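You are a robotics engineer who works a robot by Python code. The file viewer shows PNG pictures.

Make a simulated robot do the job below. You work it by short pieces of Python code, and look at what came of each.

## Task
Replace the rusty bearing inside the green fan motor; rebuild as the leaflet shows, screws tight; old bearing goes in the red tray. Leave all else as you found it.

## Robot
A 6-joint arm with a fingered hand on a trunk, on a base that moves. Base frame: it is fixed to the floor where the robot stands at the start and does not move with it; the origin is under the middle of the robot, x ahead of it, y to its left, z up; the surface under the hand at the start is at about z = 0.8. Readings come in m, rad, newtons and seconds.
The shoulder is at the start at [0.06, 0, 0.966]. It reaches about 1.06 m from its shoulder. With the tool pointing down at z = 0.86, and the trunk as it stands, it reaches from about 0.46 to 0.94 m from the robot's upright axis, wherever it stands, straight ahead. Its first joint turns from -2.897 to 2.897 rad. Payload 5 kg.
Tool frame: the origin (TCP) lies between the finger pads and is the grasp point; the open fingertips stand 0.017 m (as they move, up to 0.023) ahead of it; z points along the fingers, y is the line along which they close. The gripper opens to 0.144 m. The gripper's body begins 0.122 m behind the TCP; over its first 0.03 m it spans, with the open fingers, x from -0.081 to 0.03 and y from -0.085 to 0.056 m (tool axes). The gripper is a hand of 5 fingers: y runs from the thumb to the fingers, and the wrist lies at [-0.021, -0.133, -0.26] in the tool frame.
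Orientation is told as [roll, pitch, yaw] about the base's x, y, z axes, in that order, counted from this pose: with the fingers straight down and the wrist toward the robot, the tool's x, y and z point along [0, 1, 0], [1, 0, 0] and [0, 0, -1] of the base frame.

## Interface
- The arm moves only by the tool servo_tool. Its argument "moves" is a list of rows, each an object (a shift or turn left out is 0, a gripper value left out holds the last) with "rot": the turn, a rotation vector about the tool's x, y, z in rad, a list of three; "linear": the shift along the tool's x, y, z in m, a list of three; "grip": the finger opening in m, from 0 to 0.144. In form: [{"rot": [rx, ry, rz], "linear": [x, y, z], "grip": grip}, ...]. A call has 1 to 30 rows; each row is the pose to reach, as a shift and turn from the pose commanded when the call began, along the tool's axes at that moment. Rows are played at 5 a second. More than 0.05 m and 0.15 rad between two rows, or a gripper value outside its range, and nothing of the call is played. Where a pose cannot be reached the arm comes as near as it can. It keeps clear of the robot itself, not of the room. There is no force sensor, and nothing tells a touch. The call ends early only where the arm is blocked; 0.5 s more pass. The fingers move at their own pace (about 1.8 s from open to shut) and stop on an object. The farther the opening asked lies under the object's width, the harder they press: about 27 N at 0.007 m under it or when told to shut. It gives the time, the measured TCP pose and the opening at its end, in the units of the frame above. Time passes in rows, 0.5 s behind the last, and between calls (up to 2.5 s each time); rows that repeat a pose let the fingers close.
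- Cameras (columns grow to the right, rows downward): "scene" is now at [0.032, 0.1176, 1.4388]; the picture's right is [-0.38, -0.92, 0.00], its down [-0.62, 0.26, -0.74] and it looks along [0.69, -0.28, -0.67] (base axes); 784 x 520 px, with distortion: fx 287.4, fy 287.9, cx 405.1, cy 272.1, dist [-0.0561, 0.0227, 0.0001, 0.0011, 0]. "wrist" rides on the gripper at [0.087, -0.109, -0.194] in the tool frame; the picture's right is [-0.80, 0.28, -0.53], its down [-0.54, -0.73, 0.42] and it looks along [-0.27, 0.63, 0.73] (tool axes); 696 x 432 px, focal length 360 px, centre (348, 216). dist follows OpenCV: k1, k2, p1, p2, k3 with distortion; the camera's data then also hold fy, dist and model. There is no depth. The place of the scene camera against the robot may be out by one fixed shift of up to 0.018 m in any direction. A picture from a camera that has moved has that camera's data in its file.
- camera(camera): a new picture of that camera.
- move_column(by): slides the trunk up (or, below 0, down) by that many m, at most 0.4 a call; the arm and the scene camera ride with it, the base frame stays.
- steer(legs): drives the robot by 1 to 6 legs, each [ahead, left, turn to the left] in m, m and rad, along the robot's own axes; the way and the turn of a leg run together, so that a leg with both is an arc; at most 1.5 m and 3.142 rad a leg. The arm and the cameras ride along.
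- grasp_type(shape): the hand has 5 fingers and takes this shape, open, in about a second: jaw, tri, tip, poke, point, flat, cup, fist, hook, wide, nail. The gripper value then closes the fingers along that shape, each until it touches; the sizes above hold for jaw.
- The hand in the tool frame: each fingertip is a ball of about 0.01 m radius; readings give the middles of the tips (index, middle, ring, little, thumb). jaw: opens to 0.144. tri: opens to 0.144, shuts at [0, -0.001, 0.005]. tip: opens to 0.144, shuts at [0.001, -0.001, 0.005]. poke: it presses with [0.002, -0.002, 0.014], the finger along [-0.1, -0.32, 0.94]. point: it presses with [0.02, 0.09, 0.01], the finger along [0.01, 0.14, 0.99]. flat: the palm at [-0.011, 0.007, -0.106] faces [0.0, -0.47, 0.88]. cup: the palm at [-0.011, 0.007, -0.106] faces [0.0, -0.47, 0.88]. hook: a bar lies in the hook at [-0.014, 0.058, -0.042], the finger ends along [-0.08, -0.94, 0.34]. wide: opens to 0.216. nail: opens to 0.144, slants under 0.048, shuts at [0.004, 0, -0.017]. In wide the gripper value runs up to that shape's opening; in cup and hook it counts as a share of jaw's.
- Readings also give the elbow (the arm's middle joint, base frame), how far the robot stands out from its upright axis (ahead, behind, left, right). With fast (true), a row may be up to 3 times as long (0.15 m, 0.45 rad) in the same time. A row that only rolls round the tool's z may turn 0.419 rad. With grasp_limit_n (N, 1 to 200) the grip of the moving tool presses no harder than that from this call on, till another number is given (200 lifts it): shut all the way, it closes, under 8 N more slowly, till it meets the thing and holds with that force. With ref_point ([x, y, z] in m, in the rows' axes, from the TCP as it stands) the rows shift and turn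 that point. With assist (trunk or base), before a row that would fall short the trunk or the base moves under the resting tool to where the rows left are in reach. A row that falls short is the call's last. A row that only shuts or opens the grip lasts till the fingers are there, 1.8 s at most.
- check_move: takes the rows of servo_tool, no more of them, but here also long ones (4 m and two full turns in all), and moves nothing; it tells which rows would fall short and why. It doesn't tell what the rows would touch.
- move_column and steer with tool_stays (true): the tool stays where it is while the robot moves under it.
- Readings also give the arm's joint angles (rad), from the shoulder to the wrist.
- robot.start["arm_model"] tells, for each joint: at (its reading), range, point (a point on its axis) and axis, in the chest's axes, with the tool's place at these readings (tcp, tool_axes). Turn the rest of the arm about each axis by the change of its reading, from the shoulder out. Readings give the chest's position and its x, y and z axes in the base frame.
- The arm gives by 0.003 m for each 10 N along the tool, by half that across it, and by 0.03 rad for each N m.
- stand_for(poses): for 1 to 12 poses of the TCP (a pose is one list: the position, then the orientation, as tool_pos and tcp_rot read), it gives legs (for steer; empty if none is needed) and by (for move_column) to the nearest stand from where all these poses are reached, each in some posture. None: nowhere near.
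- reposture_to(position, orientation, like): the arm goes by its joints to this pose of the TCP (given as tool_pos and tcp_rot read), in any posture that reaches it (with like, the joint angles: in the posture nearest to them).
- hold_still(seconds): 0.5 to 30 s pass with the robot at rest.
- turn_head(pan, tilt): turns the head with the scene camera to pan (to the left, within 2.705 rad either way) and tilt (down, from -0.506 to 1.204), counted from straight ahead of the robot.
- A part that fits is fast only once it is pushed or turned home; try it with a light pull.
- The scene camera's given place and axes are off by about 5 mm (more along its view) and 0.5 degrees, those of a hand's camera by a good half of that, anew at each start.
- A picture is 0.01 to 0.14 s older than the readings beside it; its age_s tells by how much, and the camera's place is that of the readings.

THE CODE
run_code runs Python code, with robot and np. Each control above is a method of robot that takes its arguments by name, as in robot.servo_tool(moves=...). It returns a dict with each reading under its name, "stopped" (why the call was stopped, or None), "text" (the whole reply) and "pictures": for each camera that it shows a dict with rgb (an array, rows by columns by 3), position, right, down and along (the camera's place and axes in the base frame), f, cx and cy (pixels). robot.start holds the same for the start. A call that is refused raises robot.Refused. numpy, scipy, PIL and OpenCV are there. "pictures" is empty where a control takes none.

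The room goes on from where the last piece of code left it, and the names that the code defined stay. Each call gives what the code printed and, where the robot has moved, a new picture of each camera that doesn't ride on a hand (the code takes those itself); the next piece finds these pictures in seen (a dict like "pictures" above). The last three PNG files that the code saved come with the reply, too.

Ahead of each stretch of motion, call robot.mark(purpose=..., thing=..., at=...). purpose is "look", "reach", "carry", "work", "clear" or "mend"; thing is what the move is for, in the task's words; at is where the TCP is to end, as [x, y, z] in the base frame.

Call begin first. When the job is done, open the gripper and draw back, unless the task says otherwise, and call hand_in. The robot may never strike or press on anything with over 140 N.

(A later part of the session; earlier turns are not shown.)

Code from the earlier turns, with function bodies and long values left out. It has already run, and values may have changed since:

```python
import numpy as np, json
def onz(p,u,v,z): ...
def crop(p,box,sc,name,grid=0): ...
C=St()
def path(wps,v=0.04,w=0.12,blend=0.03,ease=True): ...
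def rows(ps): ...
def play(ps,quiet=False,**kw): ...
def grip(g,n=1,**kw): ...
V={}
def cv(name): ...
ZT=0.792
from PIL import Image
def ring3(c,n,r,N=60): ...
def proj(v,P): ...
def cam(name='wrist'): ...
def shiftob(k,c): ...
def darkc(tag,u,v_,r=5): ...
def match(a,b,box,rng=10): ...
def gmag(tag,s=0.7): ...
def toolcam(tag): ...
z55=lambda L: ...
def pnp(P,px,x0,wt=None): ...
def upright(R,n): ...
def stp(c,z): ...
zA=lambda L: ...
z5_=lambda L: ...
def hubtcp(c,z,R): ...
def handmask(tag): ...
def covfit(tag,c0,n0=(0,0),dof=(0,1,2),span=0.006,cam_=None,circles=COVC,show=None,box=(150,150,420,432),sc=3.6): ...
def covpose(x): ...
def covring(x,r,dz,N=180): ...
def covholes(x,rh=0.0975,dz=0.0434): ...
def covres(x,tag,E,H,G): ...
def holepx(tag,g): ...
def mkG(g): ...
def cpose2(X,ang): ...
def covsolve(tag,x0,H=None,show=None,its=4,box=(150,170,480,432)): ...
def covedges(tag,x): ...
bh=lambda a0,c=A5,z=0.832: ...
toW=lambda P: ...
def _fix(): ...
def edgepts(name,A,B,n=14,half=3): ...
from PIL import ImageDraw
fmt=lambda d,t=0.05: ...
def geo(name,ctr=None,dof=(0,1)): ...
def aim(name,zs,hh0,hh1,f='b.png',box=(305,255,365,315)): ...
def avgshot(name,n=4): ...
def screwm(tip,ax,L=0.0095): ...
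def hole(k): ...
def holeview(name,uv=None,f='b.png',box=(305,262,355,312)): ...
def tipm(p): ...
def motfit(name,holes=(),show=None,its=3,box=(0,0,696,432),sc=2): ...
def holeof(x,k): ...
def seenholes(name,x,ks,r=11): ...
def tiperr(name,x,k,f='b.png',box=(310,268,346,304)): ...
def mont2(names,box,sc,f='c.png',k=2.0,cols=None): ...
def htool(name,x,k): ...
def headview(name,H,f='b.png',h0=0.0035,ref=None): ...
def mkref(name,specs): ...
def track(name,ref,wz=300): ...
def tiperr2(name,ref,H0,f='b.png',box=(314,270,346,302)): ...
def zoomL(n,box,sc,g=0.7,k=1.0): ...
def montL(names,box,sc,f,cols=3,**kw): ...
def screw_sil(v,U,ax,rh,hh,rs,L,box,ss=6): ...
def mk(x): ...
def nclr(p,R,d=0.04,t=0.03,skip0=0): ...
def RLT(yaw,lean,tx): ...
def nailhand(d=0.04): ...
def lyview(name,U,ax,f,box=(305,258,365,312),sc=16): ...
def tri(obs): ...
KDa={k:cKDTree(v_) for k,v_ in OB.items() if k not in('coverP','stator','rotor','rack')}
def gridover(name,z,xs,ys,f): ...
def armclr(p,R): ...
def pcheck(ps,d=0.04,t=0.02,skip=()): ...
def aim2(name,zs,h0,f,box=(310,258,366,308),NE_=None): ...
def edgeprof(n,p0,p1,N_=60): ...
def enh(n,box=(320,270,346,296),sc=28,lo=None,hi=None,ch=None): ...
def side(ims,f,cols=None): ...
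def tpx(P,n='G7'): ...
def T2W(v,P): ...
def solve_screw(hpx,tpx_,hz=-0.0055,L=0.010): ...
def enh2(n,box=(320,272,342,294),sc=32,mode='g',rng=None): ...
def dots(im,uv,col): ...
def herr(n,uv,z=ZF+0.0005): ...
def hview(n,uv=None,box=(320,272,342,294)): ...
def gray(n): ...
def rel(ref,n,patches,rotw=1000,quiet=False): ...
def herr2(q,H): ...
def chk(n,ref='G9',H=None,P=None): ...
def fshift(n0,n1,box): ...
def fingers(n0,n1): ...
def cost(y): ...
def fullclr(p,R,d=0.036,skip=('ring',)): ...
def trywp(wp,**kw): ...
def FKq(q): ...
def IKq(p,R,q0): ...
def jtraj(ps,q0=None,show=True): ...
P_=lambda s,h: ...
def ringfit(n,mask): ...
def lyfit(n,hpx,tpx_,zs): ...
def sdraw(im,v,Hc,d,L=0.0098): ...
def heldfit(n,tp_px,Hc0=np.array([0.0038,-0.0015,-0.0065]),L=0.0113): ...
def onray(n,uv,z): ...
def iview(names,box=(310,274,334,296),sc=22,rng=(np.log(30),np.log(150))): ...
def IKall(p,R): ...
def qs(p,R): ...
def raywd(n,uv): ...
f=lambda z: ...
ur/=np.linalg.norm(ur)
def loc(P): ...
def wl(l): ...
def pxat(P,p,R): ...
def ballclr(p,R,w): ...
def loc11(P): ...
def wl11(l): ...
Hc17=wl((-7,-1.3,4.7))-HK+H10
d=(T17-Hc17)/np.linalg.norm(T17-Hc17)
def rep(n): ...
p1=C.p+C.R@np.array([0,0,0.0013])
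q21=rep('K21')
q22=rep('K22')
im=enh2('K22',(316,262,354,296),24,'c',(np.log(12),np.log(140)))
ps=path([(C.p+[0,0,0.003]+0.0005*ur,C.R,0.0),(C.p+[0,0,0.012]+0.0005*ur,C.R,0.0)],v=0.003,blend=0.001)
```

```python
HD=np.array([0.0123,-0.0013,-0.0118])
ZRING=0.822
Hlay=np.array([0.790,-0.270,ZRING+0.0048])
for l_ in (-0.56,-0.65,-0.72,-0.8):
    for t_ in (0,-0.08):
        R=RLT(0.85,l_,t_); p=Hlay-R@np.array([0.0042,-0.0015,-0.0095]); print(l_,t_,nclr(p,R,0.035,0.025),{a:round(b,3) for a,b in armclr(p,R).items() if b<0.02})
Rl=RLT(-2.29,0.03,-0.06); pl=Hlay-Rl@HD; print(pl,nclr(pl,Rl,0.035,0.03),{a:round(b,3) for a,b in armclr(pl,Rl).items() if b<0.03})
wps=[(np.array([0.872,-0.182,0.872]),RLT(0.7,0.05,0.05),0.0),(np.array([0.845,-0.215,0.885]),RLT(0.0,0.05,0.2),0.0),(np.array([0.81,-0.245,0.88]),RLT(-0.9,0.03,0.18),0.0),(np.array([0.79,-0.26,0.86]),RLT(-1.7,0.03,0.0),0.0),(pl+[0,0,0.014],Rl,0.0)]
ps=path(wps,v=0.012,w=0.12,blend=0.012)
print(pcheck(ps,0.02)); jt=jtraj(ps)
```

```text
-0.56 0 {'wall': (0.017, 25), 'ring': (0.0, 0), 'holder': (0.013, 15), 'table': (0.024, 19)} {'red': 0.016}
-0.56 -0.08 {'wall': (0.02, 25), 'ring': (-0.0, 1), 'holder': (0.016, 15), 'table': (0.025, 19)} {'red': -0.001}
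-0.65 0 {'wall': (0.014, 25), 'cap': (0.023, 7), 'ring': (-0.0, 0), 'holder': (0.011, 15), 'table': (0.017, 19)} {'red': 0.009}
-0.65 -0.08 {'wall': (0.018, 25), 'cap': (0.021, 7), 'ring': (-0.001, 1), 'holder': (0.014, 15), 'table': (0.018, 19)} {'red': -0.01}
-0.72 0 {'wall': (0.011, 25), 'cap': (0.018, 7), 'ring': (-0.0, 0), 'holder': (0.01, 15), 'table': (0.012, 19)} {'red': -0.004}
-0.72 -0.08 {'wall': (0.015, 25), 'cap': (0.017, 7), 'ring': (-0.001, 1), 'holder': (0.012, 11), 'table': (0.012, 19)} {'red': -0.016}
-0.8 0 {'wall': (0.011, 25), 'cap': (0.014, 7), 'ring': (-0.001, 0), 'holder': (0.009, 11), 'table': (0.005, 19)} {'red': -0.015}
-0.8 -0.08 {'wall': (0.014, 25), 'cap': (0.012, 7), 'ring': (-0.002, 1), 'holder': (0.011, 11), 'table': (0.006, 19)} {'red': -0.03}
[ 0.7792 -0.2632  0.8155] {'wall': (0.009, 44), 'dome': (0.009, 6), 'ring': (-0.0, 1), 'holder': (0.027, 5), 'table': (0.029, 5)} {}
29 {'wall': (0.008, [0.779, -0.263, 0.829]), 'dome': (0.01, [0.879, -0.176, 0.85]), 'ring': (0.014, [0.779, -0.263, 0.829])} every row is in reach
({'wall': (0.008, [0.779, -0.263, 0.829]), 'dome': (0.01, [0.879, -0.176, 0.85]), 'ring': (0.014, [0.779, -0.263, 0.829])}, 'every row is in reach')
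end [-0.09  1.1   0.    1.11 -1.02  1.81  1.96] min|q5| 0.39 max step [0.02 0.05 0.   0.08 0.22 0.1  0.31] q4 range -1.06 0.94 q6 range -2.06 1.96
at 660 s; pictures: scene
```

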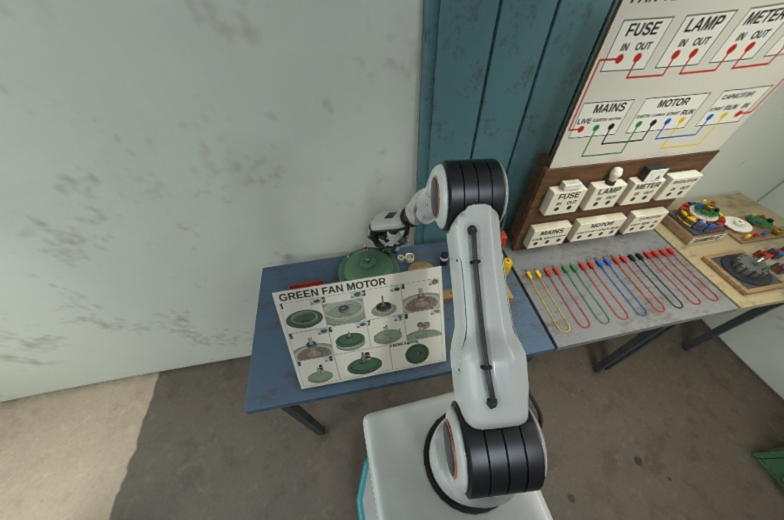

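```python
HC2=np.array([0.0042,-0.0015,-0.0092])
res=[]
RCn=np.array([0.7675,-0.284])
for az in np.arange(-0.4,2.4,0.3):
  for rr_ in (0.028,0.035):
    Hx=np.r_[RCn+rr_*np.array([np.cos(az),np.sin(az)]),ZRING+0.0048]
    for y_ in (0.45,0.6,0.75,0.9,1.05,1.2):
        dirn=np.array([-np.sin(y_),np.cos(y_)]); T_=Hx[:2]+0.0113*dirn; rt=np.linalg.norm(T_-RCn); rm=np.linalg.norm(Hx[:2]+0.005*dirn-RCn)
        if not(0.024<rt<0.04 and rm>0.024): continue
        for t_ in (0.0,0.08):
            R=RLT(y_,-0.7,t_); p=Hx-R@HC2; c={k:v[0] for k,v in nclr(p,R,0.03,1).items() if k!='ring'}; c.update({'a'+k:v for k,v in armclr(p,R).items()})
            R2=RLT(y_-np.pi,0.03,0.02); p2=Hx-R2@HD; c2={k:v[0] for k,v in nclr(p2,R2,0.033,1).items() if k!='ring'}; c2.update({'a'+k:v for k,v in armclr(p2,R2).items()})
            k1=min(c,key=c.get); k2=min(c2,key=c2.get); res.append((min(c[k1],c2[k2]),Hx[:2].round(3).tolist(),y_,t_,k1,c[k1],k2,c2[k2]))
for r_ in sorted(res,key=lambda x:-x[0])[:14]: print(r_)
```

```text
(0.012, [0.749, -0.263], 0.9, 0.08, 'table', 0.012, 'dome', 0.012)
(0.011, [0.749, -0.263], 1.05, 0.0, 'holder', 0.011, 'dome', 0.012)
(0.008, [0.792, -0.271], 0.75, 0.08, 'ared', 0.008, 'wall', 0.012)
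(0.008, [0.787, -0.264], 0.75, 0.08, 'holder', 0.008, 'dome', 0.01)
(0.008, [0.749, -0.263], 1.05, 0.08, 'holder', 0.008, 'dome', 0.012)
(0.007, [0.78, -0.259], 0.75, 0.08, 'holder', 0.007, 'dome', 0.007)
(0.007, [0.756, -0.259], 0.9, 0.08, 'holder', 0.011, 'dome', 0.007)
(0.005, [0.772, -0.256], 0.75, 0.08, 'ared', 0.008, 'dome', 0.005)
(0.005, [0.764, -0.256], 0.75, 0.08, 'ared', 0.005, 'dome', 0.006)
(0.005, [0.764, -0.256], 0.9, 0.0, 'ared', 0.006, 'dome', 0.005)
(0.005, [0.764, -0.256], 0.9, 0.08, 'holder', 0.006, 'dome', 0.005)
(0.005, [0.756, -0.259], 1.05, 0.0, 'holder', 0.005, 'dome', 0.007)
(0.004, [0.792, -0.271], 0.9, 0.08, 'holder', 0.004, 'dome', 0.013)
(0.004, [0.798, -0.267], 0.75, 0.08, 'wall', 0.004, 'wall', 0.006)
at 660 s; pictures: none, as the robot has not moved
```

```python
Hlay=np.array([0.751,-0.265,ZRING+0.0048])
Rl=RLT(-2.19,0.03,-0.02); pl=Hlay-Rl@HD; print(pl,nclr(pl,Rl,0.035,0.03),{a:round(b,3) for a,b in armclr(pl,Rl).items() if b<0.03})
wps=[(np.array([0.872,-0.182,0.868]),RLT(0.7,0.05,0.05),0.0),(np.array([0.84,-0.215,0.878]),RLT(0.0,0.05,0.2),0.0),(np.array([0.795,-0.245,0.872]),RLT(-0.9,0.03,0.18),0.0),(np.array([0.755,-0.258,0.852]),RLT(-1.7,0.03,0.03),0.0),(pl+[0,0,0.010],Rl,0.0)]
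ps=path(wps,v=0.012,w=0.12,blend=0.012)
print(pcheck(ps,0.02)); jt=jtraj(ps)
```

```text
[ 0.7398 -0.2589  0.8154] {'dome': (0.01, 6), 'ring': (-0.0, 0), 'table': (0.03, 5)} {}
28 {'wall': (0.009, [0.879, -0.176, 0.85]), 'dome': (0.01, [0.879, -0.176, 0.85]), 'ring': (0.009, [0.74, -0.259, 0.825])} every row is in reach
({'wall': (0.009, [0.879, -0.176, 0.85]), 'dome': (0.01, [0.879, -0.176, 0.85]), 'ring': (0.009, [0.74, -0.259, 0.825])}, 'every row is in reach')
end [-0.1   0.95  0.    1.41 -0.94  1.56  2.07] min|q5| 0.37 max step [0.02 0.04 0.   0.06 0.22 0.08 0.32] q4 range -1.04 0.94 q6 range -2.06 2.07
at 660 s; pictures: scene
```

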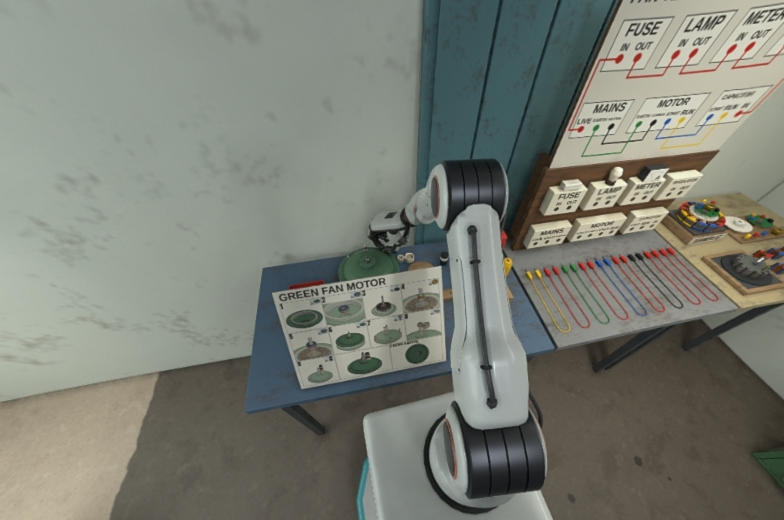

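```python
robot.mark(purpose='mend',thing='last cover screw',at=pl.tolist())
play(ps)
avgshot('L0',6); print(C.last['fingertips'])
im=Image.fromarray(V['L0']['rgb']).resize((1392,864),Image.BICUBIC); dr=ImageDraw.Draw(im); v=cv('L0')
for P in np.vstack([ring3(np.r_[RCn,ZRING],np.array([0,0,1.]),0.05,40),ring3(np.r_[RCn,ZRING],np.array([0,0,1.]),0.013,16)]):
    u_,w_=proj(v,P)[0]*2+.5; dr.ellipse([u_-1.5,w_-1.5,u_+1.5,w_+1.5],fill=(255,255,0))
im.save('b.png')
side([enh2(n,(312,260,356,304),12,'c',(np.log(12),np.log(140))) for n in ('K23','L0')],'a.png',2)
```

```text
t 665.7 pos [ 0.74   -0.2586  0.8284] rot [-0.028, -0.021, -2.192] w 0.0001 err mm [0.2 0.3 3. ] mrad [-2.  -1.  -2.6] 
[[0.0047, 0.0079, -0.0155], [-0.0123, -0.0043, -0.0813], [-0.0369, -0.0074, -0.091], [-0.0522, -0.0086, -0.098], [0.0038, -0.0101, -0.0187]]
at 666 s; pictures: scene, b.png, a.png
```

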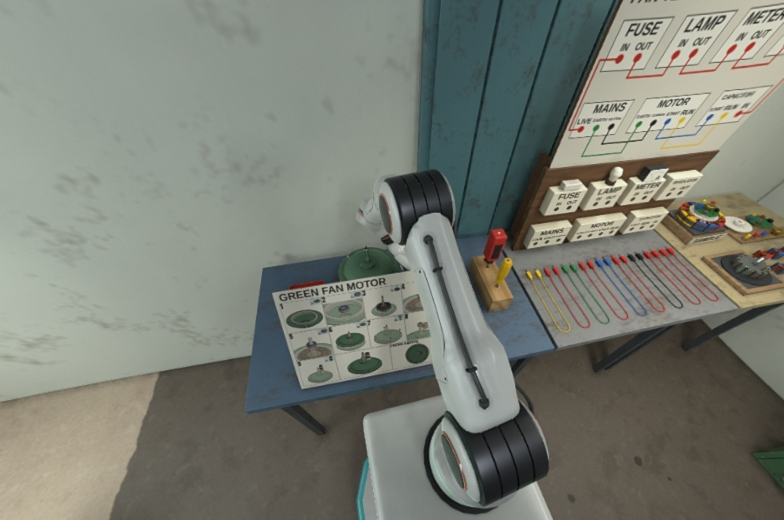

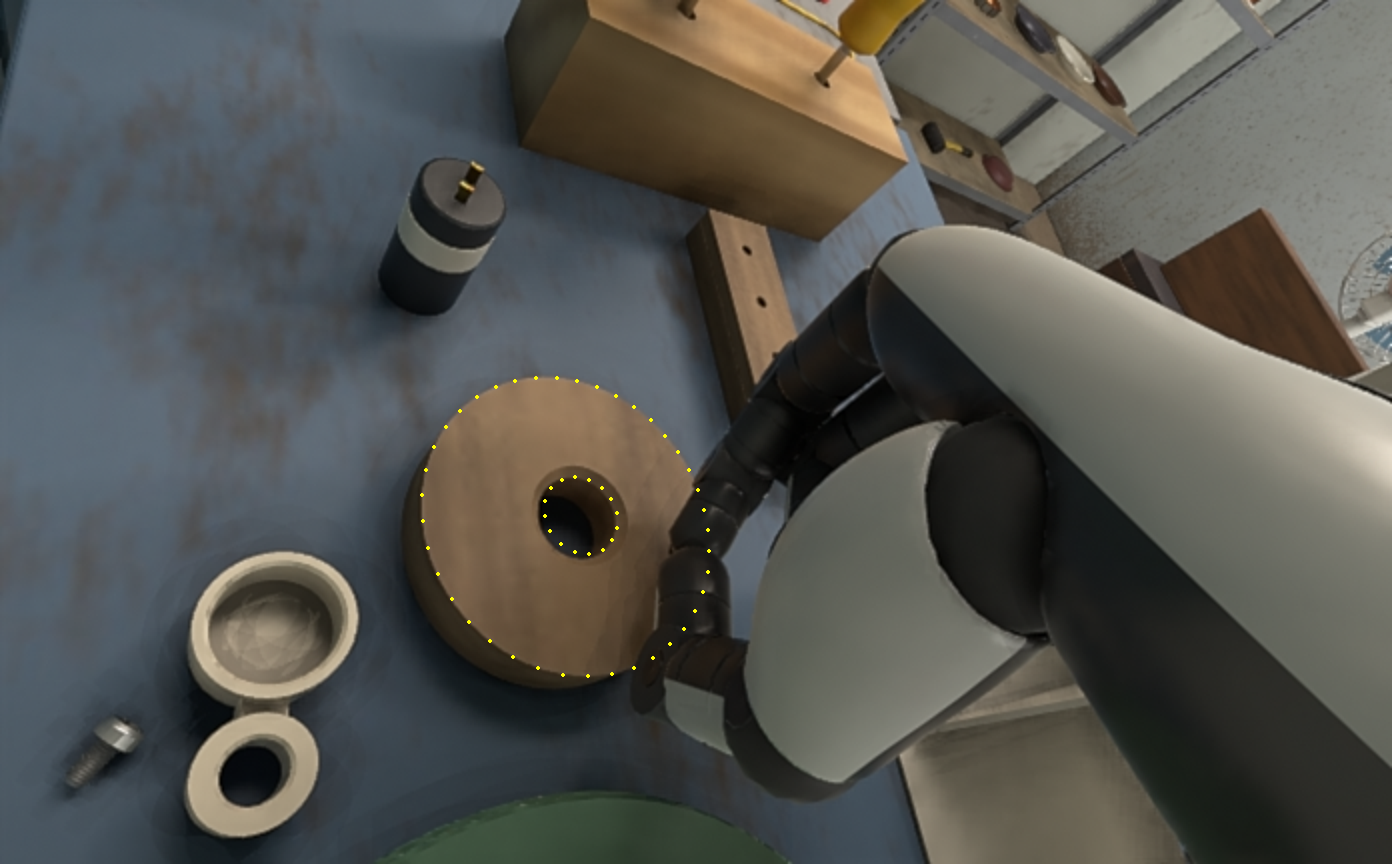

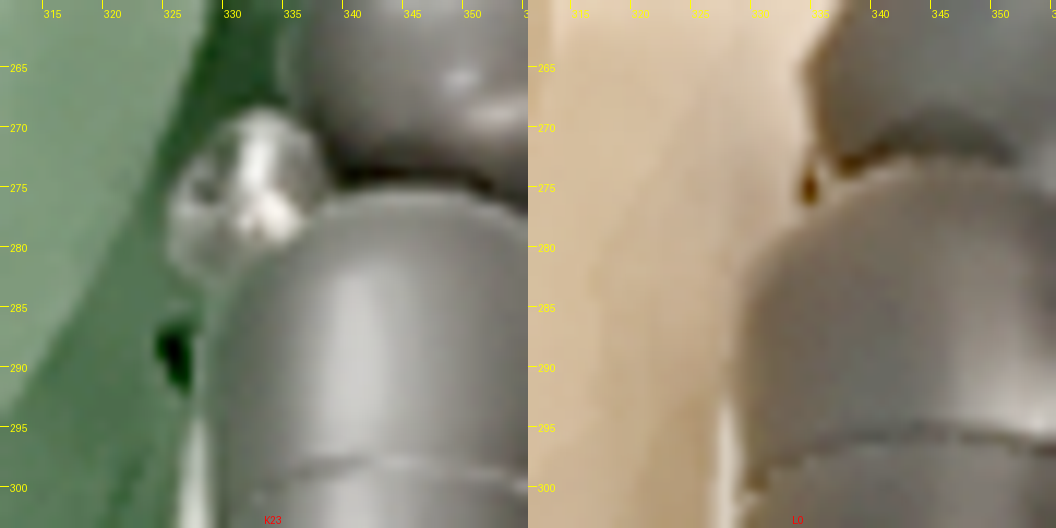

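```python
avgshot('L1',6)
side([enh2(n,(24,350,80,402),10,'c',(np.log(12),np.log(160))) for n in ('L0','L1')],'a.png',2)
Hs,ds=lyfit('L1',(59,367.5),(38,387),ZT)
v=cv('L1')
print('collar',onz(v,125.5,387.5,ZT+0.018),'cup',onz(v,136,312,ZT+0.024))
```

```text
head [ 0.8825 -0.243   0.8042] tip [ 0.8893 -0.2367  0.8018] len 9.6 yaw -0.83
collar [ 0.8587 -0.228   0.8173] cup [ 0.8547 -0.2596  0.8233]
at 666 s; pictures: a.png
```

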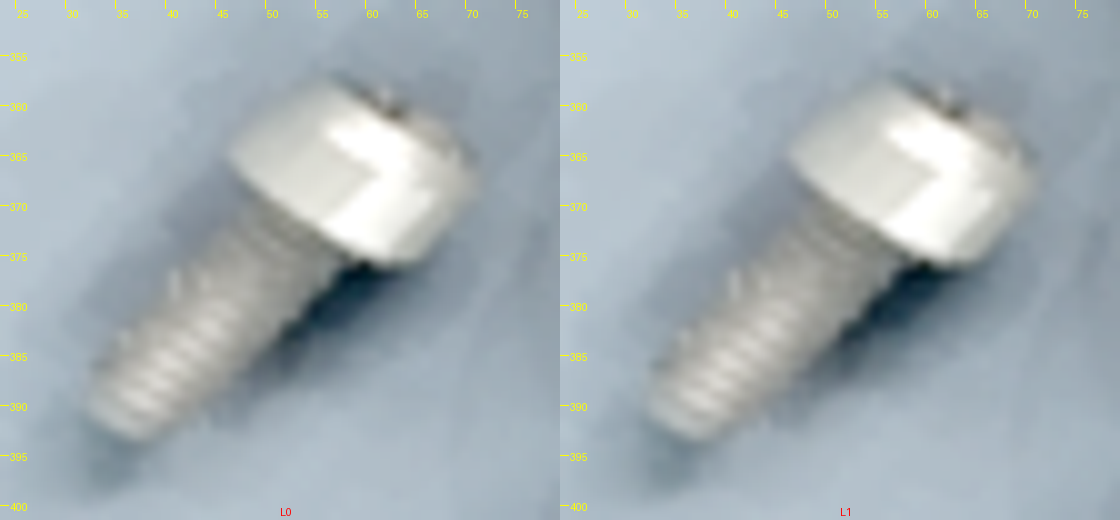

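```python
v=cv('L1')
im=crop(V['L1'],(20,260,200,432),6,'a.png',20)
im=Image.open('a.png') if im is None else im
print(type(im))
for nm,c,zt in (('collar',[(93.5,392),(159,383),(120,418),(132,357)],ZT+0.018),('cup',[(95,318),(179,306),(140,276),(130,350)],ZT+0.024)):
    for z in (zt-0.006,zt):
        P=np.array([onz(v,*u,z) for u in c])[:,:2]; A=np.c_[2*P,np.ones(4)]; s=np.linalg.lstsq(A,(P**2).sum(1),rcond=None)[0]; print(nm,round(z-ZT,3),s[:2].round(4),round(np.sqrt(s[2]+s[:2]@s[:2]),4))
D=KDa['holder'].data; print(D.min(0),D.max(0),len(D)); print(KDa.keys())
```

```text
<class 'PIL.Image.Image'>
collar 0.012 [ 0.8571 -0.2286] 0.0128
collar 0.018 [ 0.8578 -0.2283] 0.0124
cup 0.018 [ 0.8524 -0.261 ] 0.0178
cup 0.024 [ 0.8532 -0.2597] 0.0173
[ 0.8329 -0.28    0.817 ] [ 0.8708 -0.2163  0.822 ] 50
dict_keys(['leaf', 'red', 'yel', 'block', 'wall', 'shaft', 'cap', 'dome', 'ring', 'holder', 'rackb'])
at 666 s; pictures: a.png
```

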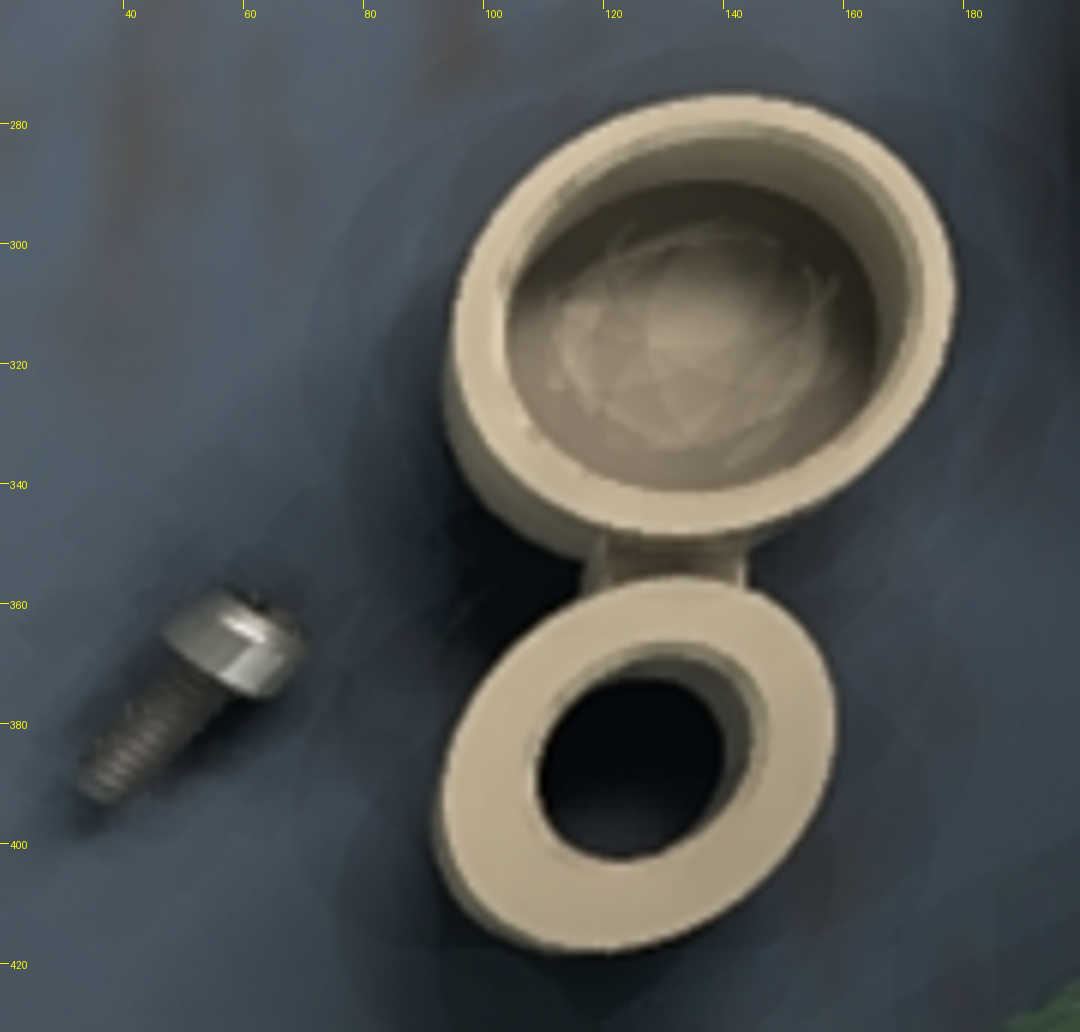

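```python
CUP=np.array([0.8525,-0.2607]); 
KD0=dict(KDa)
for y_,l_,t_ in ((-0.5,0,0),(-0.7,0,0),(-0.7,-0.1,0),(-0.7,-0.15,-0.05),(-0.85,-0.1,0),(-0.6,0.1,0.1)):
    R=RLT(y_,l_,t_); p=np.r_[CUP,ZT+0.017]-R@np.array([0.004,-0.0005,-0.0165]); qq=IKq(p,R,np.array([0.0,1.0,0,1.3,-0.5,0.6,0.5]))
    print((y_,l_,t_),p.round(4),nclr(p,R,0.066,0.02),{a:round(b,3) for a,b in armclr(p,R).items() if b<0.02},qq.round(2))
print()
for y_,l_,t_ in ((-0.83,-0.4,0),(-0.7,-0.4,0),(-0.6,-0.4,0),(-0.7,-0.5,0),(-0.6,-0.5,0),(-0.7,-0.5,-0.08),(-0.7,-0.55,0)):
    R=RLT(y_,l_,t_); p=Hs-R@np.array([0.0042,-0.0008,-0.0105]); qq=IKq(p,R,np.array([0.0,1.0,0,1.3,-0.5,0.6,0.5]))
    print((y_,l_,t_),p.round(4),nclr(p,R,0.034,0.02),{a:round(b,3) for a,b in armclr(p,R).items() if b<0.02},qq.round(2))
```

```text
(-0.5, 0, 0) [ 0.851  -0.2645  0.7998] {'dome': (0.01, 6), 'ring': (0.002, 5), 'holder': (0.003, 1), 'table': (0.015, 5)} {} [ 0.03  0.82  0.    1.75 -1.73  0.32  1.96]
(-0.7, 0, 0) [ 0.8503 -0.2641  0.7998] {'dome': (-0.001, 6), 'ring': (0.011, 5), 'holder': (0.003, 1), 'table': (0.015, 5)} {} [-0.01  0.84  0.    1.71 -1.53  0.47  1.87]
(-0.7, -0.1, 0) [ 0.8514 -0.2628  0.7995] {'dome': (0.001, 6), 'ring': (0.01, 5), 'holder': (0.003, 11), 'table': (0.015, 5)} {} [ 0.02  0.82  0.    1.76 -1.74  0.37  2.17]
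(-0.7, -0.15, -0.05) [ 0.8525 -0.2627  0.7994] {'dome': (0.001, 6), 'ring': (0.009, 5), 'holder': (0.003, 11), 'table': (0.013, 5)} {} [ 0.02  0.82  0.    1.81 -2.07  0.4   2.51]
(-0.85, -0.1, 0) [ 0.8511 -0.2626  0.7995] {'dome': (-0.007, 6), 'ring': (0.011, 15), 'holder': (0.003, 11), 'table': (0.015, 5)} {} [-0.01  0.84  0.    1.73 -1.57  0.49  2.1 ]
(-0.6, 0.1, 0.1) [ 0.8484 -0.2647  0.8003] {'dome': (0.004, 6), 'ring': (0.009, 5), 'holder': (0.002, 1), 'table': (0.019, 5)} {} [-0.    0.87  0.    1.61 -1.14  0.51  1.33]

(-0.83, -0.4, 0) [ 0.8832 -0.2434  0.7929] {'dome': (-0.002, 6), 'ring': (0.007, 20), 'holder': (-0.008, 11), 'table': (0.007, 5)} {} [ 0.05  0.87  0.    1.79  0.8  -0.36  0.24]
(-0.7, -0.4, 0) [ 0.8832 -0.2433  0.7929] {'dome': (0.003, 6), 'ring': (0.009, 20), 'holder': (-0.005, 11), 'table': (0.007, 5)} {} [ 0.09  0.87  0.    1.78  0.4  -0.31  0.47]
(-0.6, -0.4, 0) [ 0.8832 -0.2432  0.7929] {'dome': (0.007, 6), 'ring': (0.013, 20), 'holder': (-0.005, 5), 'table': (0.007, 5)} {} [ 0.13  0.88  0.    1.77  0.05 -0.29  0.7 ]
(-0.7, -0.5, 0) [ 0.8839 -0.2424  0.7929] {'cap': (0.02, 25), 'dome': (0.004, 6), 'ring': (0.001, 20), 'holder': (-0.004, 11), 'table': (0.005, 15)} {'leaf': 0.01} [ 0.13  0.89  0.    1.81  0.11 -0.41  0.84]
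(-0.6, -0.5, 0) [ 0.8839 -0.2423  0.7929] {'dome': (0.008, 6), 'ring': (0.007, 20), 'holder': (-0.006, 5), 'table': (0.005, 15)} {'leaf': 0.012} [ 0.16  0.9   0.    1.79 -0.18 -0.4   1.01]
(-0.7, -0.5, -0.08) [ 0.8845 -0.243   0.793 ] {'cap': (0.019, 25), 'dome': (0.002, 6), 'ring': (-0.002, 20), 'holder': (-0.006, 11), 'table': (0.004, 5)} {'leaf': -0.001} [ 0.1   0.89  0.    1.84  0.31 -0.53  0.73]
(-0.7, -0.55, 0) [ 0.8843 -0.242   0.793 ] {'cap': (0.016, 25), 'dome': (0.005, 6), 'ring': (-0.003, 20), 'holder': (-0.004, 5), 'table': (0.002, 19)} {'leaf': 0.003} [ 0.15  0.9   0.    1.82  0.02 -0.47  0.97]
at 666 s; pictures: none, as the robot has not moved
```

```python
for j in robot.start['arm_model']['joints'] if 'joints' in robot.start['arm_model'] else robot.start['arm_model'].items(): print(j)
Q=np.array([l[5] for l in C.log]); T=np.array([l[0] for l in C.log])
print(Q.min(0),Q.max(0))
for t,q_ in zip(T,Q):
    if q_[5]<0.2 or abs(q_[4])>2: print(t,np.round(q_,2))
```

```text
('at', [0.82729, -0.36128, 0.0, 2.26212, 0.3454, 1.01753, -1.41616])
('range', [[-2.86234, 2.86234], [-1.46608, 2.05949], [0.0, 0.0], [0.03491, 2.56563], [-2.86234, 2.86234], [-2.86234, 2.86234], [-3.00197, 3.00197]])
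('point', [[0.0599, 0.0, -0.1714], [0.0599, 0.0, 0.0002], [0.0345, 0.0276, 0.0995], [0.0, 0.0651, 0.345], [0.0927, -0.0357, 0.3395], [0.2713, -0.23, 0.2491], [0.3135, -0.23, 0.1932]])
('axis', [[0.0001, 0.0, -1.0], [0.7361, 0.6769, 0.0001], [0.0, 0.0, 0.0], [0.7361, 0.6769, 0.0001], [0.6404, -0.6964, -0.3239], [0.9843, 0.1333, 0.1155], [0.6018, -0.0001, -0.7986]])
('slides', [False, False, False, False, False, False, False])
('tcp', [0.4047, -0.2087, -0.0111])
('tool_axes', [[0.0001, 1.0, 0.0], [1.0, -0.0001, 0.0], [0.0, 0.0, -1.0]])
[-0.712 -0.199  0.     0.784 -2.194  0.099 -3.021] [0.693 1.281 0.    2.314 1.723 2.555 2.96 ]
14.1 [-0.12  0.42  0.    1.98 -0.77  0.16  0.81]
15.8 [-0.12  0.42  0.    1.98 -0.78  0.16  0.82]
19.9 [ 0.28  0.65  0.    1.88 -1.95  0.12  2.03]
21.0 [ 0.28  0.69  0.    1.87 -2.19  0.14  2.26]
23.1 [ 0.28  0.68  0.    1.88 -2.14  0.13  2.21]
24.3 [ 0.28  0.56  0.    1.89 -1.13  0.13  1.2 ]
28.7 [-0.11  0.49  0.    1.95  0.81  0.1  -0.95]
30.4 [-0.11  0.49  0.    1.95  0.81  0.1  -0.95]
32.0 [-0.11  0.45  0.    1.95  0.55  0.14 -0.7 ]
35.8 [ 0.12  0.77  0.    1.74  1.46  0.19 -1.78]
37.1 [ 0.12  0.8   0.    1.73  1.6   0.19 -1.92]
37.5 [ 0.12  0.8   0.    1.72  1.59  0.19 -1.91]
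39.0 [ 0.12  0.8   0.    1.72  1.59  0.19 -1.91]
53.5 [-0.05  0.16  0.    2.18 -0.29  0.19  0.22]
at 666 s; pictures: none, as the robot has not moved
```

```python
Rc_=RLT(-0.55,0.08,0.0); BC=np.array([0.004,-0.0015,-0.0155])
pc=np.r_[CUP,ZT+0.0165]-Rc_@BC
print(pc,nclr(pc,Rc_,0.064,0.02))
wps=[(np.array([0.76,-0.262,0.85]),RLT(-1.9,0.04,0.02),0.044),(np.array([0.82,-0.266,0.855]),RLT(-1.0,0.08,0.02),0.044),(pc+[0,0,0.028],Rc_,0.044)]
ps=path(wps,v=0.02,w=0.13,blend=0.012)
print(pcheck(ps,0.064)); jt=jtraj(ps)
```

```text
[ 0.851  -0.2659  0.8006] {'dome': (0.006, 6), 'ring': (0.006, 5), 'holder': (0.001, 1), 'table': (0.016, 5)}
14 {'dome': (0.016, [0.744, -0.26, 0.831]), 'ring': (0.015, [0.744, -0.26, 0.831]), 'holder': (0.016, [0.851, -0.266, 0.829])} every row is in reach
({'dome': (0.016, [0.744, -0.26, 0.831]), 'ring': (0.015, [0.744, -0.26, 0.831]), 'holder': (0.016, [0.851, -0.266, 0.829])}, 'every row is in reach')
end [-0.01  0.78  0.    1.72 -1.45  0.45  1.62] min|q5| 0.45 max step [0.02 0.04 0.   0.04 0.08 0.1  0.06] q4 range -1.45 -0.95 q6 range 1.6 2.08
at 666 s; pictures: scene
```

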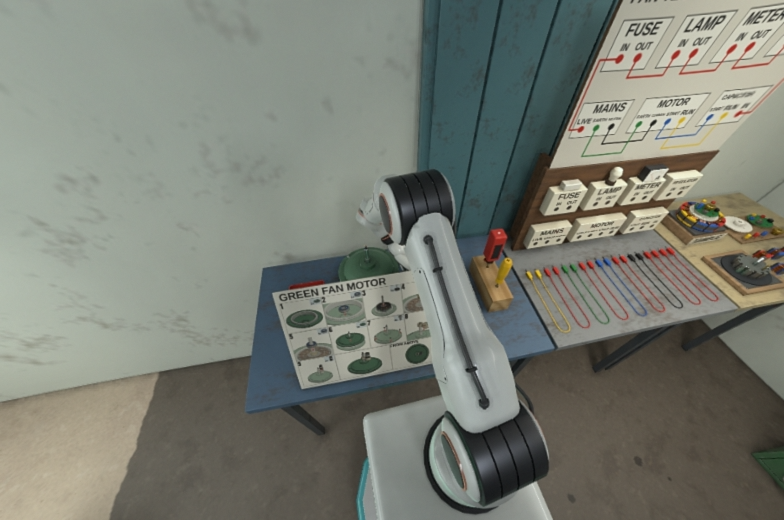

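```python
robot.mark(purpose='mend',thing='capacitor holder (in the way of the dropped screw)',at=pc.tolist())
play(ps,grasp_limit_n=12)
avgshot('L2',6); print(C.last['fingertips'])
v=cv('L2'); Z=np.array([0,0,1.])
def ovl(n,rings,box,sc,f='a.png',v=None):
    v=v or cv(n); im=Image.fromarray(V[n]['rgb']).crop(box).resize(((box[2]-box[0])*sc,(box[3]-box[1])*sc),Image.BICUBIC); dr=ImageDraw.Draw(im)
    for c,r in rings:
        for u_,w_ in proj(v,ring3(np.array(c),Z,r,28)):
            X=(u_+.5-box[0])*sc; Y=(w_+.5-box[1])*sc; dr.ellipse([X-1.5,Y-1.5,X+1.5,Y+1.5],fill=(255,255,0))
    for x in range((box[0]//20+1)*20,box[2],20): dr.text(((x+.5-box[0])*sc,2),'|'+str(x),fill=(255,255,0))
    for y in range((box[1]//20+1)*20,box[3],20): dr.text((2,(y+.5-box[1])*sc-5),'-'+str(y),fill=(255,255,0))
    im.save(f); return im
ovl('L2',[(np.r_[CUP,ZT+0.021],0.0175),([0.8578,-0.2283,ZT+0.018],0.0124),(Hs,0.001)],(230,200,420,380),6)
```

```text
t 668.8 pos [ 0.8518 -0.2669  0.8306] rot [-0.081, 0.007, -0.548] w 0.043 err mm [ 0.8 -1.   2. ] mrad [2.8 6.5 2. ] 
[[0.0021, 0.0319, -0.0158], [-0.0132, -0.0069, -0.0664], [-0.0357, -0.01, -0.0786], [-0.0508, -0.0103, -0.087], [0.0021, -0.0342, -0.018]]
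at 669 s; pictures: scene, a.png
```

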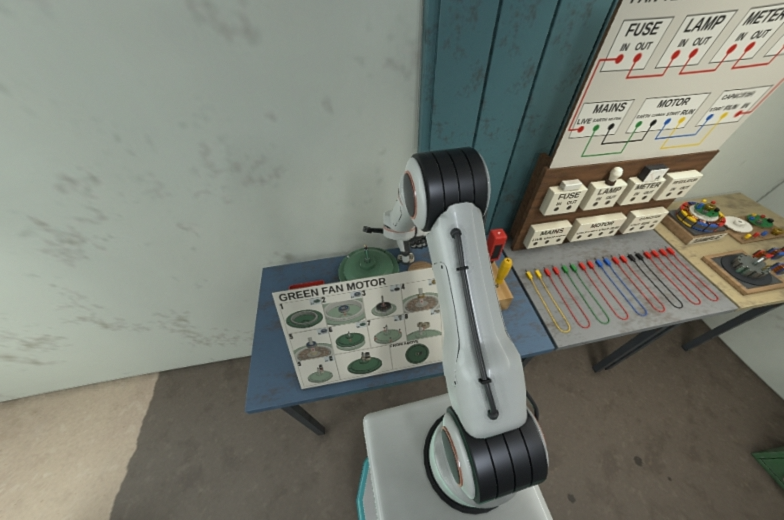

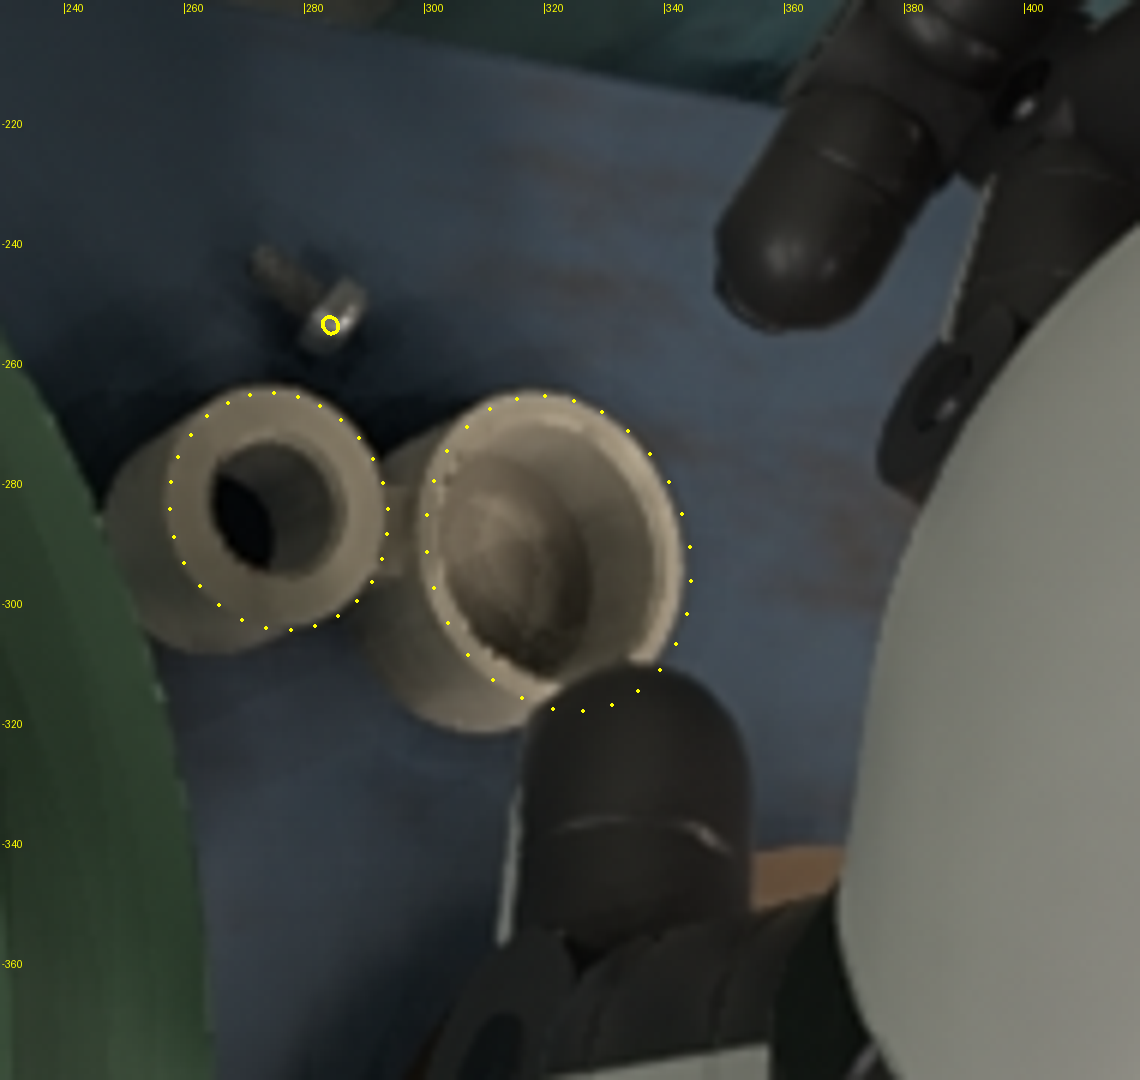

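```python
pc2=pc+Rc_@np.array([0.0025,0,0])+[0,0,-0.0035]
play(path([(pc2,Rc_,0.044)],v=0.012))
grip(0.024,3,grasp_limit_n=12)
avgshot('L3',3)
play(path([(pc2+[0,0,0.010],Rc_,0.024)],v=0.006))
avgshot('L4',3); print(C.last['fingertips'])
side([crop(V[n],(250,220,400,340),4,'c.png',20) for n in ('L3','L4')],'a.png',2)
```

```text
t 670.1 pos [ 0.8514 -0.2641  0.7985] rot [-0.08, 0.005, -0.55] w 0.043 err mm [-0.9 -0.3  1.6] mrad [ 2.6  4.3 -0. ] 
t 672.0 pos [ 0.851  -0.2645  0.7981] rot [-0.08, 0.005, -0.55] w 0.0289 err mm [-1.3 -0.7  1.2] mrad [ 2.6  4.3 -0. ] 
t 672.9 pos [ 0.8534 -0.2647  0.8077] rot [-0.08, 0.004, -0.55] w 0.0289 err mm [ 1.1 -0.9  0.8] mrad [ 2.1  3.4 -0. ] 
[[0.0028, 0.0243, -0.0163], [-0.012, -0.0041, -0.0826], [-0.0363, -0.0071, -0.0913], [-0.0517, -0.0092, -0.0991], [0.0029, -0.0269, -0.0184]]
at 673 s; pictures: scene, c.png, a.png
```

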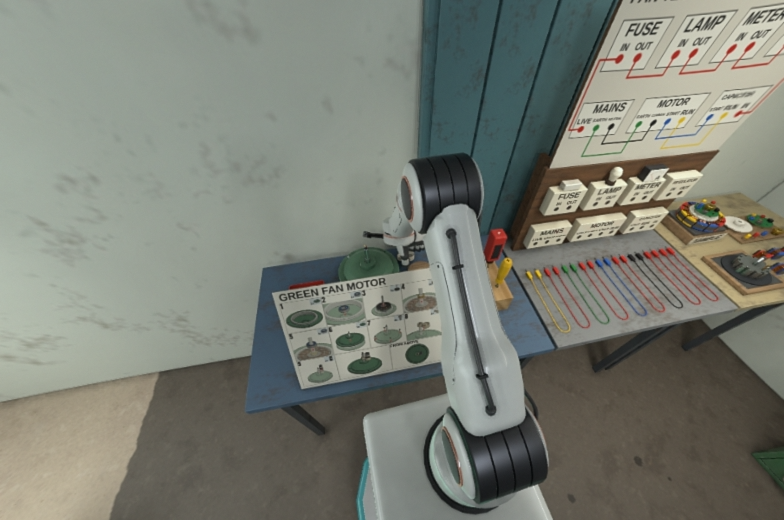

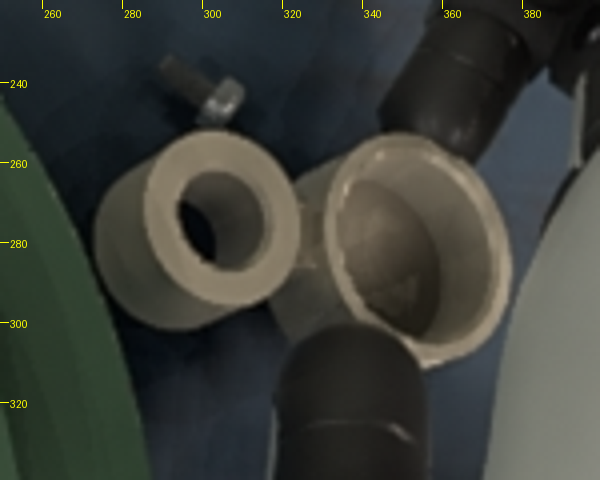

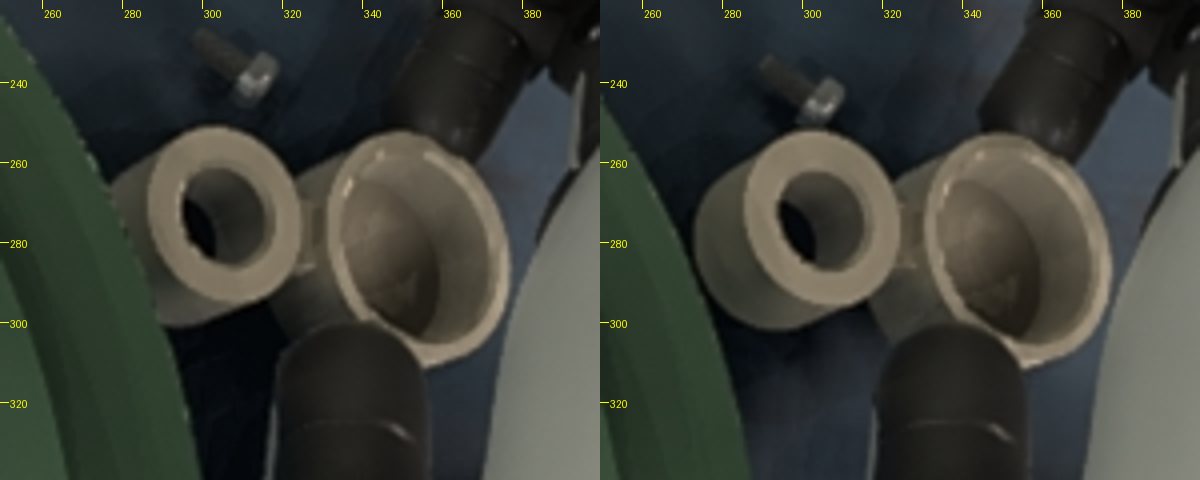

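```python
dd=np.r_[np.array([0.758,-0.297])-CUP,ZRING-ZT]
pe=pc2+dd+[0,0,0.0005]
ps=path([(pc2+[0,-0.008,0.034],Rc_,0.024),(pe+[0,0,0.012],Rc_,0.024),(pe,Rc_,0.024)],v=0.015,blend=0.008)
o,t_=pcheck(ps,0.05,skip=('holder',)); jt=jtraj(ps)
if t_.startswith('every') and np.abs(jt[:,5]).min()>0.2 and all(x[0]>0.0 for k,x in o.items() if k!='ring'):
    robot.mark(purpose='mend',thing='capacitor holder (set aside on the ring)',at=pe.tolist())
    play(ps); grip(0.044,1)
    avgshot('L5',4); crop(V['L5'],(200,180,420,400),4,'a.png',20)
```

```text
11 {'dome': (0.012, [0.852, -0.266, 0.813]), 'ring': (0.004, [0.758, -0.3, 0.82]), 'leaf': (0.01, [0.758, -0.3, 0.82]), 'arm_leaf': (0.01, [0.758, -0.3, 0.82])} every row is in reach
end [ 0.07  0.65  0.    2.04 -1.96  0.41  2.13] min|q5| 0.41 max step [0.01 0.03 0.   0.05 0.07 0.01 0.07] q4 range -1.96 -1.45 q6 range 1.62 2.13
t 675.5 pos [ 0.757  -0.2998  0.8221] rot [-0.078, 0.005, -0.55] w 0.0289 err mm [-0.8  0.3  1.9] mrad [ 4.3  3.2 -0. ] 
t 677.0 pos [ 0.7568 -0.2997  0.8223] rot [-0.08, 0.005, -0.55] w 0.0439 err mm [-1.   0.4  2.1] mrad [ 2.6  4.3 -0. ]
at 677 s; pictures: scene, a.png
```

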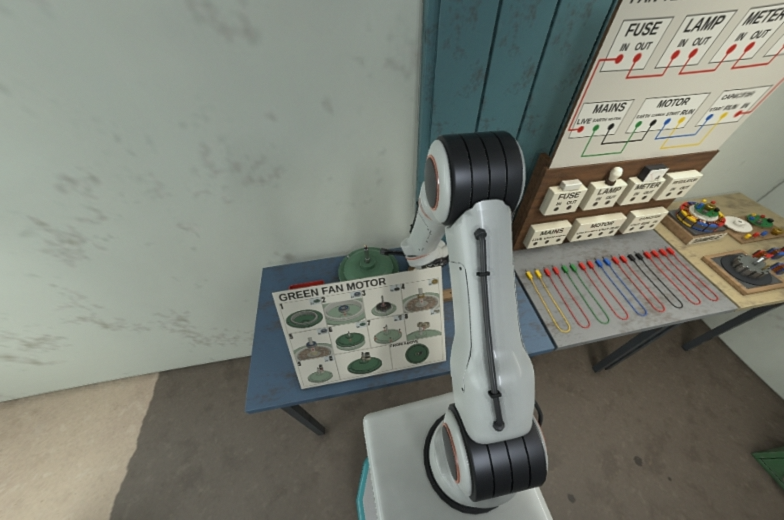

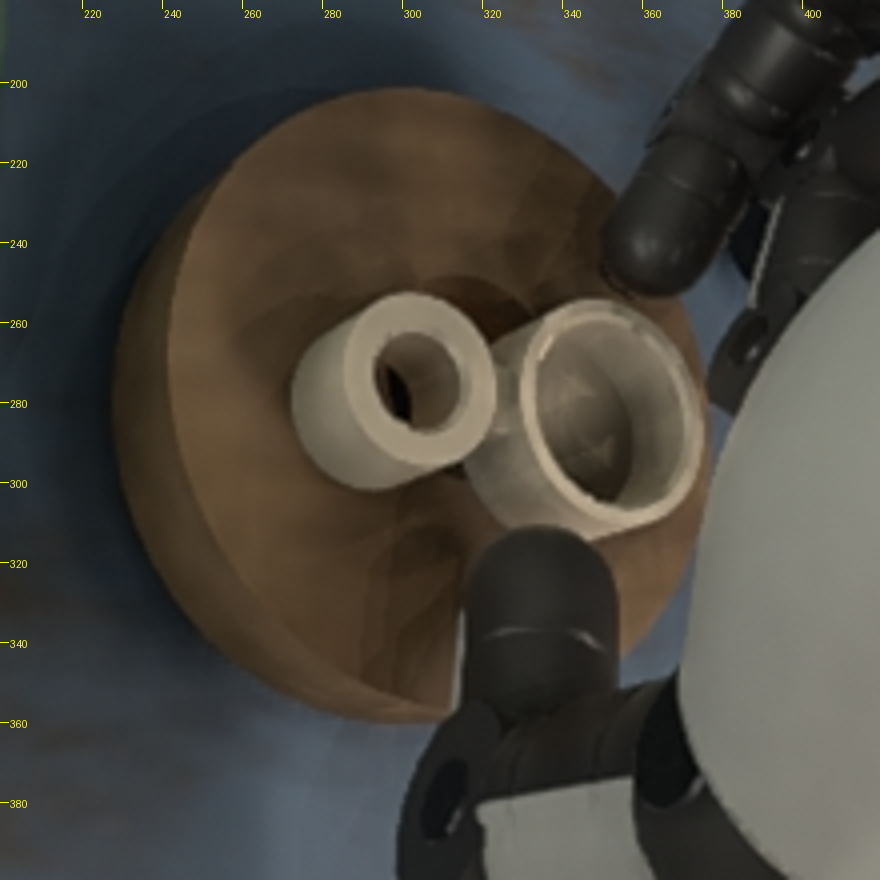

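```python
from scipy.spatial import cKDTree
KDa['holder']=cKDTree(KD0['holder'].data+dd)
v=cv('L2'); Hs2,ds2=lyfit('L2',(285,252),(272.5,242),ZT)
HCd=np.array([0.0040,-0.0008,-0.0110])
Rp_=RLT(-0.68,-0.43,0.0); pp_=Hs2-Rp_@HCd
print(pp_,nclr(pp_,Rp_,0.034,0.02),{a:round(b,3) for a,b in armclr(pp_,Rp_).items() if b<0.03})
p_up=C.p+np.array([0.002,0,0.032])
ps1=path([(p_up,C.R,0.044)],v=0.015,ease=False)
qa=jtraj(ps1)[-1]
phov=pp_+np.array([0,0,0.045])
qb=IKq(phov,Rp_,np.array([0.1,0.85,0,1.8,0.2,-0.33,0.6])); print(qa.round(2),qb.round(2))
N=14; ps2=[]
for s in np.linspace(0,1,N+1)[1:]:
    q_=qa+(qb-qa)*s; p_,R_=FKq(q_); pw=p_up+(phov-p_up)*s+np.array([0,0,0.02])*np.sin(np.pi*s)
    ps2.append((p_,R_,0.014)); print(round(s,2),q_[4:].round(2),p_.round(3),nclr(p_,R_,0.034,0.02))
print(robot.check_move(moves=rows(ps1+ps2))['text'])
```

```text
head [ 0.8837 -0.2434  0.8042] tip [ 0.8914 -0.2356  0.8018] len 11.2 yaw -0.77
[ 0.8849 -0.2432  0.7925] {'dome': (0.005, 6), 'ring': (0.007, 20), 'table': (0.007, 5)} {'leaf': 0.02}
end [ 0.06  0.57  0.    2.05 -1.78  0.4   1.95] min|q5| 0.40 max step [0.   0.02 0.   0.   0.06 0.   0.06] q4 range -1.94 -1.78 q6 range 1.95 2.11
[ 0.06  0.57  0.    2.05 -1.78  0.4   1.95] [ 0.11  0.78  0.    1.82  0.26 -0.26  0.57]
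0.07 [-1.64  0.35  1.85] [ 0.755 -0.29   0.842] {'holder': (0.003, 0), 'table': (0.059, 5)}
0.14 [-1.49  0.31  1.75] [ 0.753 -0.278  0.834] {'ring': (0.019, 0), 'holder': (-0.006, 0), 'table': (0.052, 5)}
0.21 [-1.35  0.26  1.65] [ 0.754 -0.265  0.828] {'ring': (0.01, 0), 'holder': (-0.008, 0), 'table': (0.047, 5)}
0.29 [-1.2   0.21  1.55] [ 0.757 -0.253  0.823] {'ring': (0.005, 0), 'holder': (-0.008, 0), 'table': (0.043, 5)}
0.36 [-1.06  0.16  1.46] [ 0.764 -0.241  0.821] {'ring': (0.001, 0), 'holder': (0.003, 0), 'table': (0.04, 2)}
0.43 [-0.91  0.12  1.36] [ 0.773 -0.231  0.819] {'dome': (0.014, 1), 'ring': (0.0, 0), 'holder': (0.0, 15), 'table': (0.038, 2)}
0.5 [-0.76  0.07  1.26] [ 0.784 -0.222  0.819] {'dome': (0.003, 1), 'ring': (0.005, 0), 'holder': (0.003, 15), 'table': (0.038, 2)}
0.57 [-0.62  0.02  1.16] [ 0.797 -0.216  0.82 ] {'dome': (-0.005, 1), 'ring': (0.016, 0), 'holder': (0.003, 19), 'table': (0.04, 2)}
0.64 [-0.47 -0.02  1.06] [ 0.811 -0.213  0.823] {'dome': (-0.006, 1), 'holder': (0.009, 19), 'table': (0.041, 11)}
0.71 [-0.33 -0.07  0.96] [ 0.827 -0.212  0.825] {'dome': (-0.003, 1), 'holder': (0.019, 19), 'table': (0.043, 11)}
0.79 [-0.18 -0.12  0.87] [ 0.842 -0.215  0.829] {'dome': (-0.001, 1), 'table': (0.046, 15)}
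0.86 [-0.03 -0.16  0.77] [ 0.858 -0.221  0.832] {'dome': (0.006, 1), 'table': (0.048, 5)}
0.93 [ 0.11 -0.21  0.67] [ 0.872 -0.231  0.835] {'dome': (0.016, 5), 'table': (0.05, 5)}
1.0 [ 0.26 -0.26  0.57] [ 0.885 -0.243  0.838] {'table': (0.052, 5)}
every row is in reach
fingertips at the last pose, as now bent (base frame): [[0.908, -0.268, 0.855], [0.856, -0.271, 0.895], [0.837, -0.288, 0.896], [0.824, -0.302, 0.898], [0.856, -0.227, 0.856]]
at 677 s; pictures: scene
```

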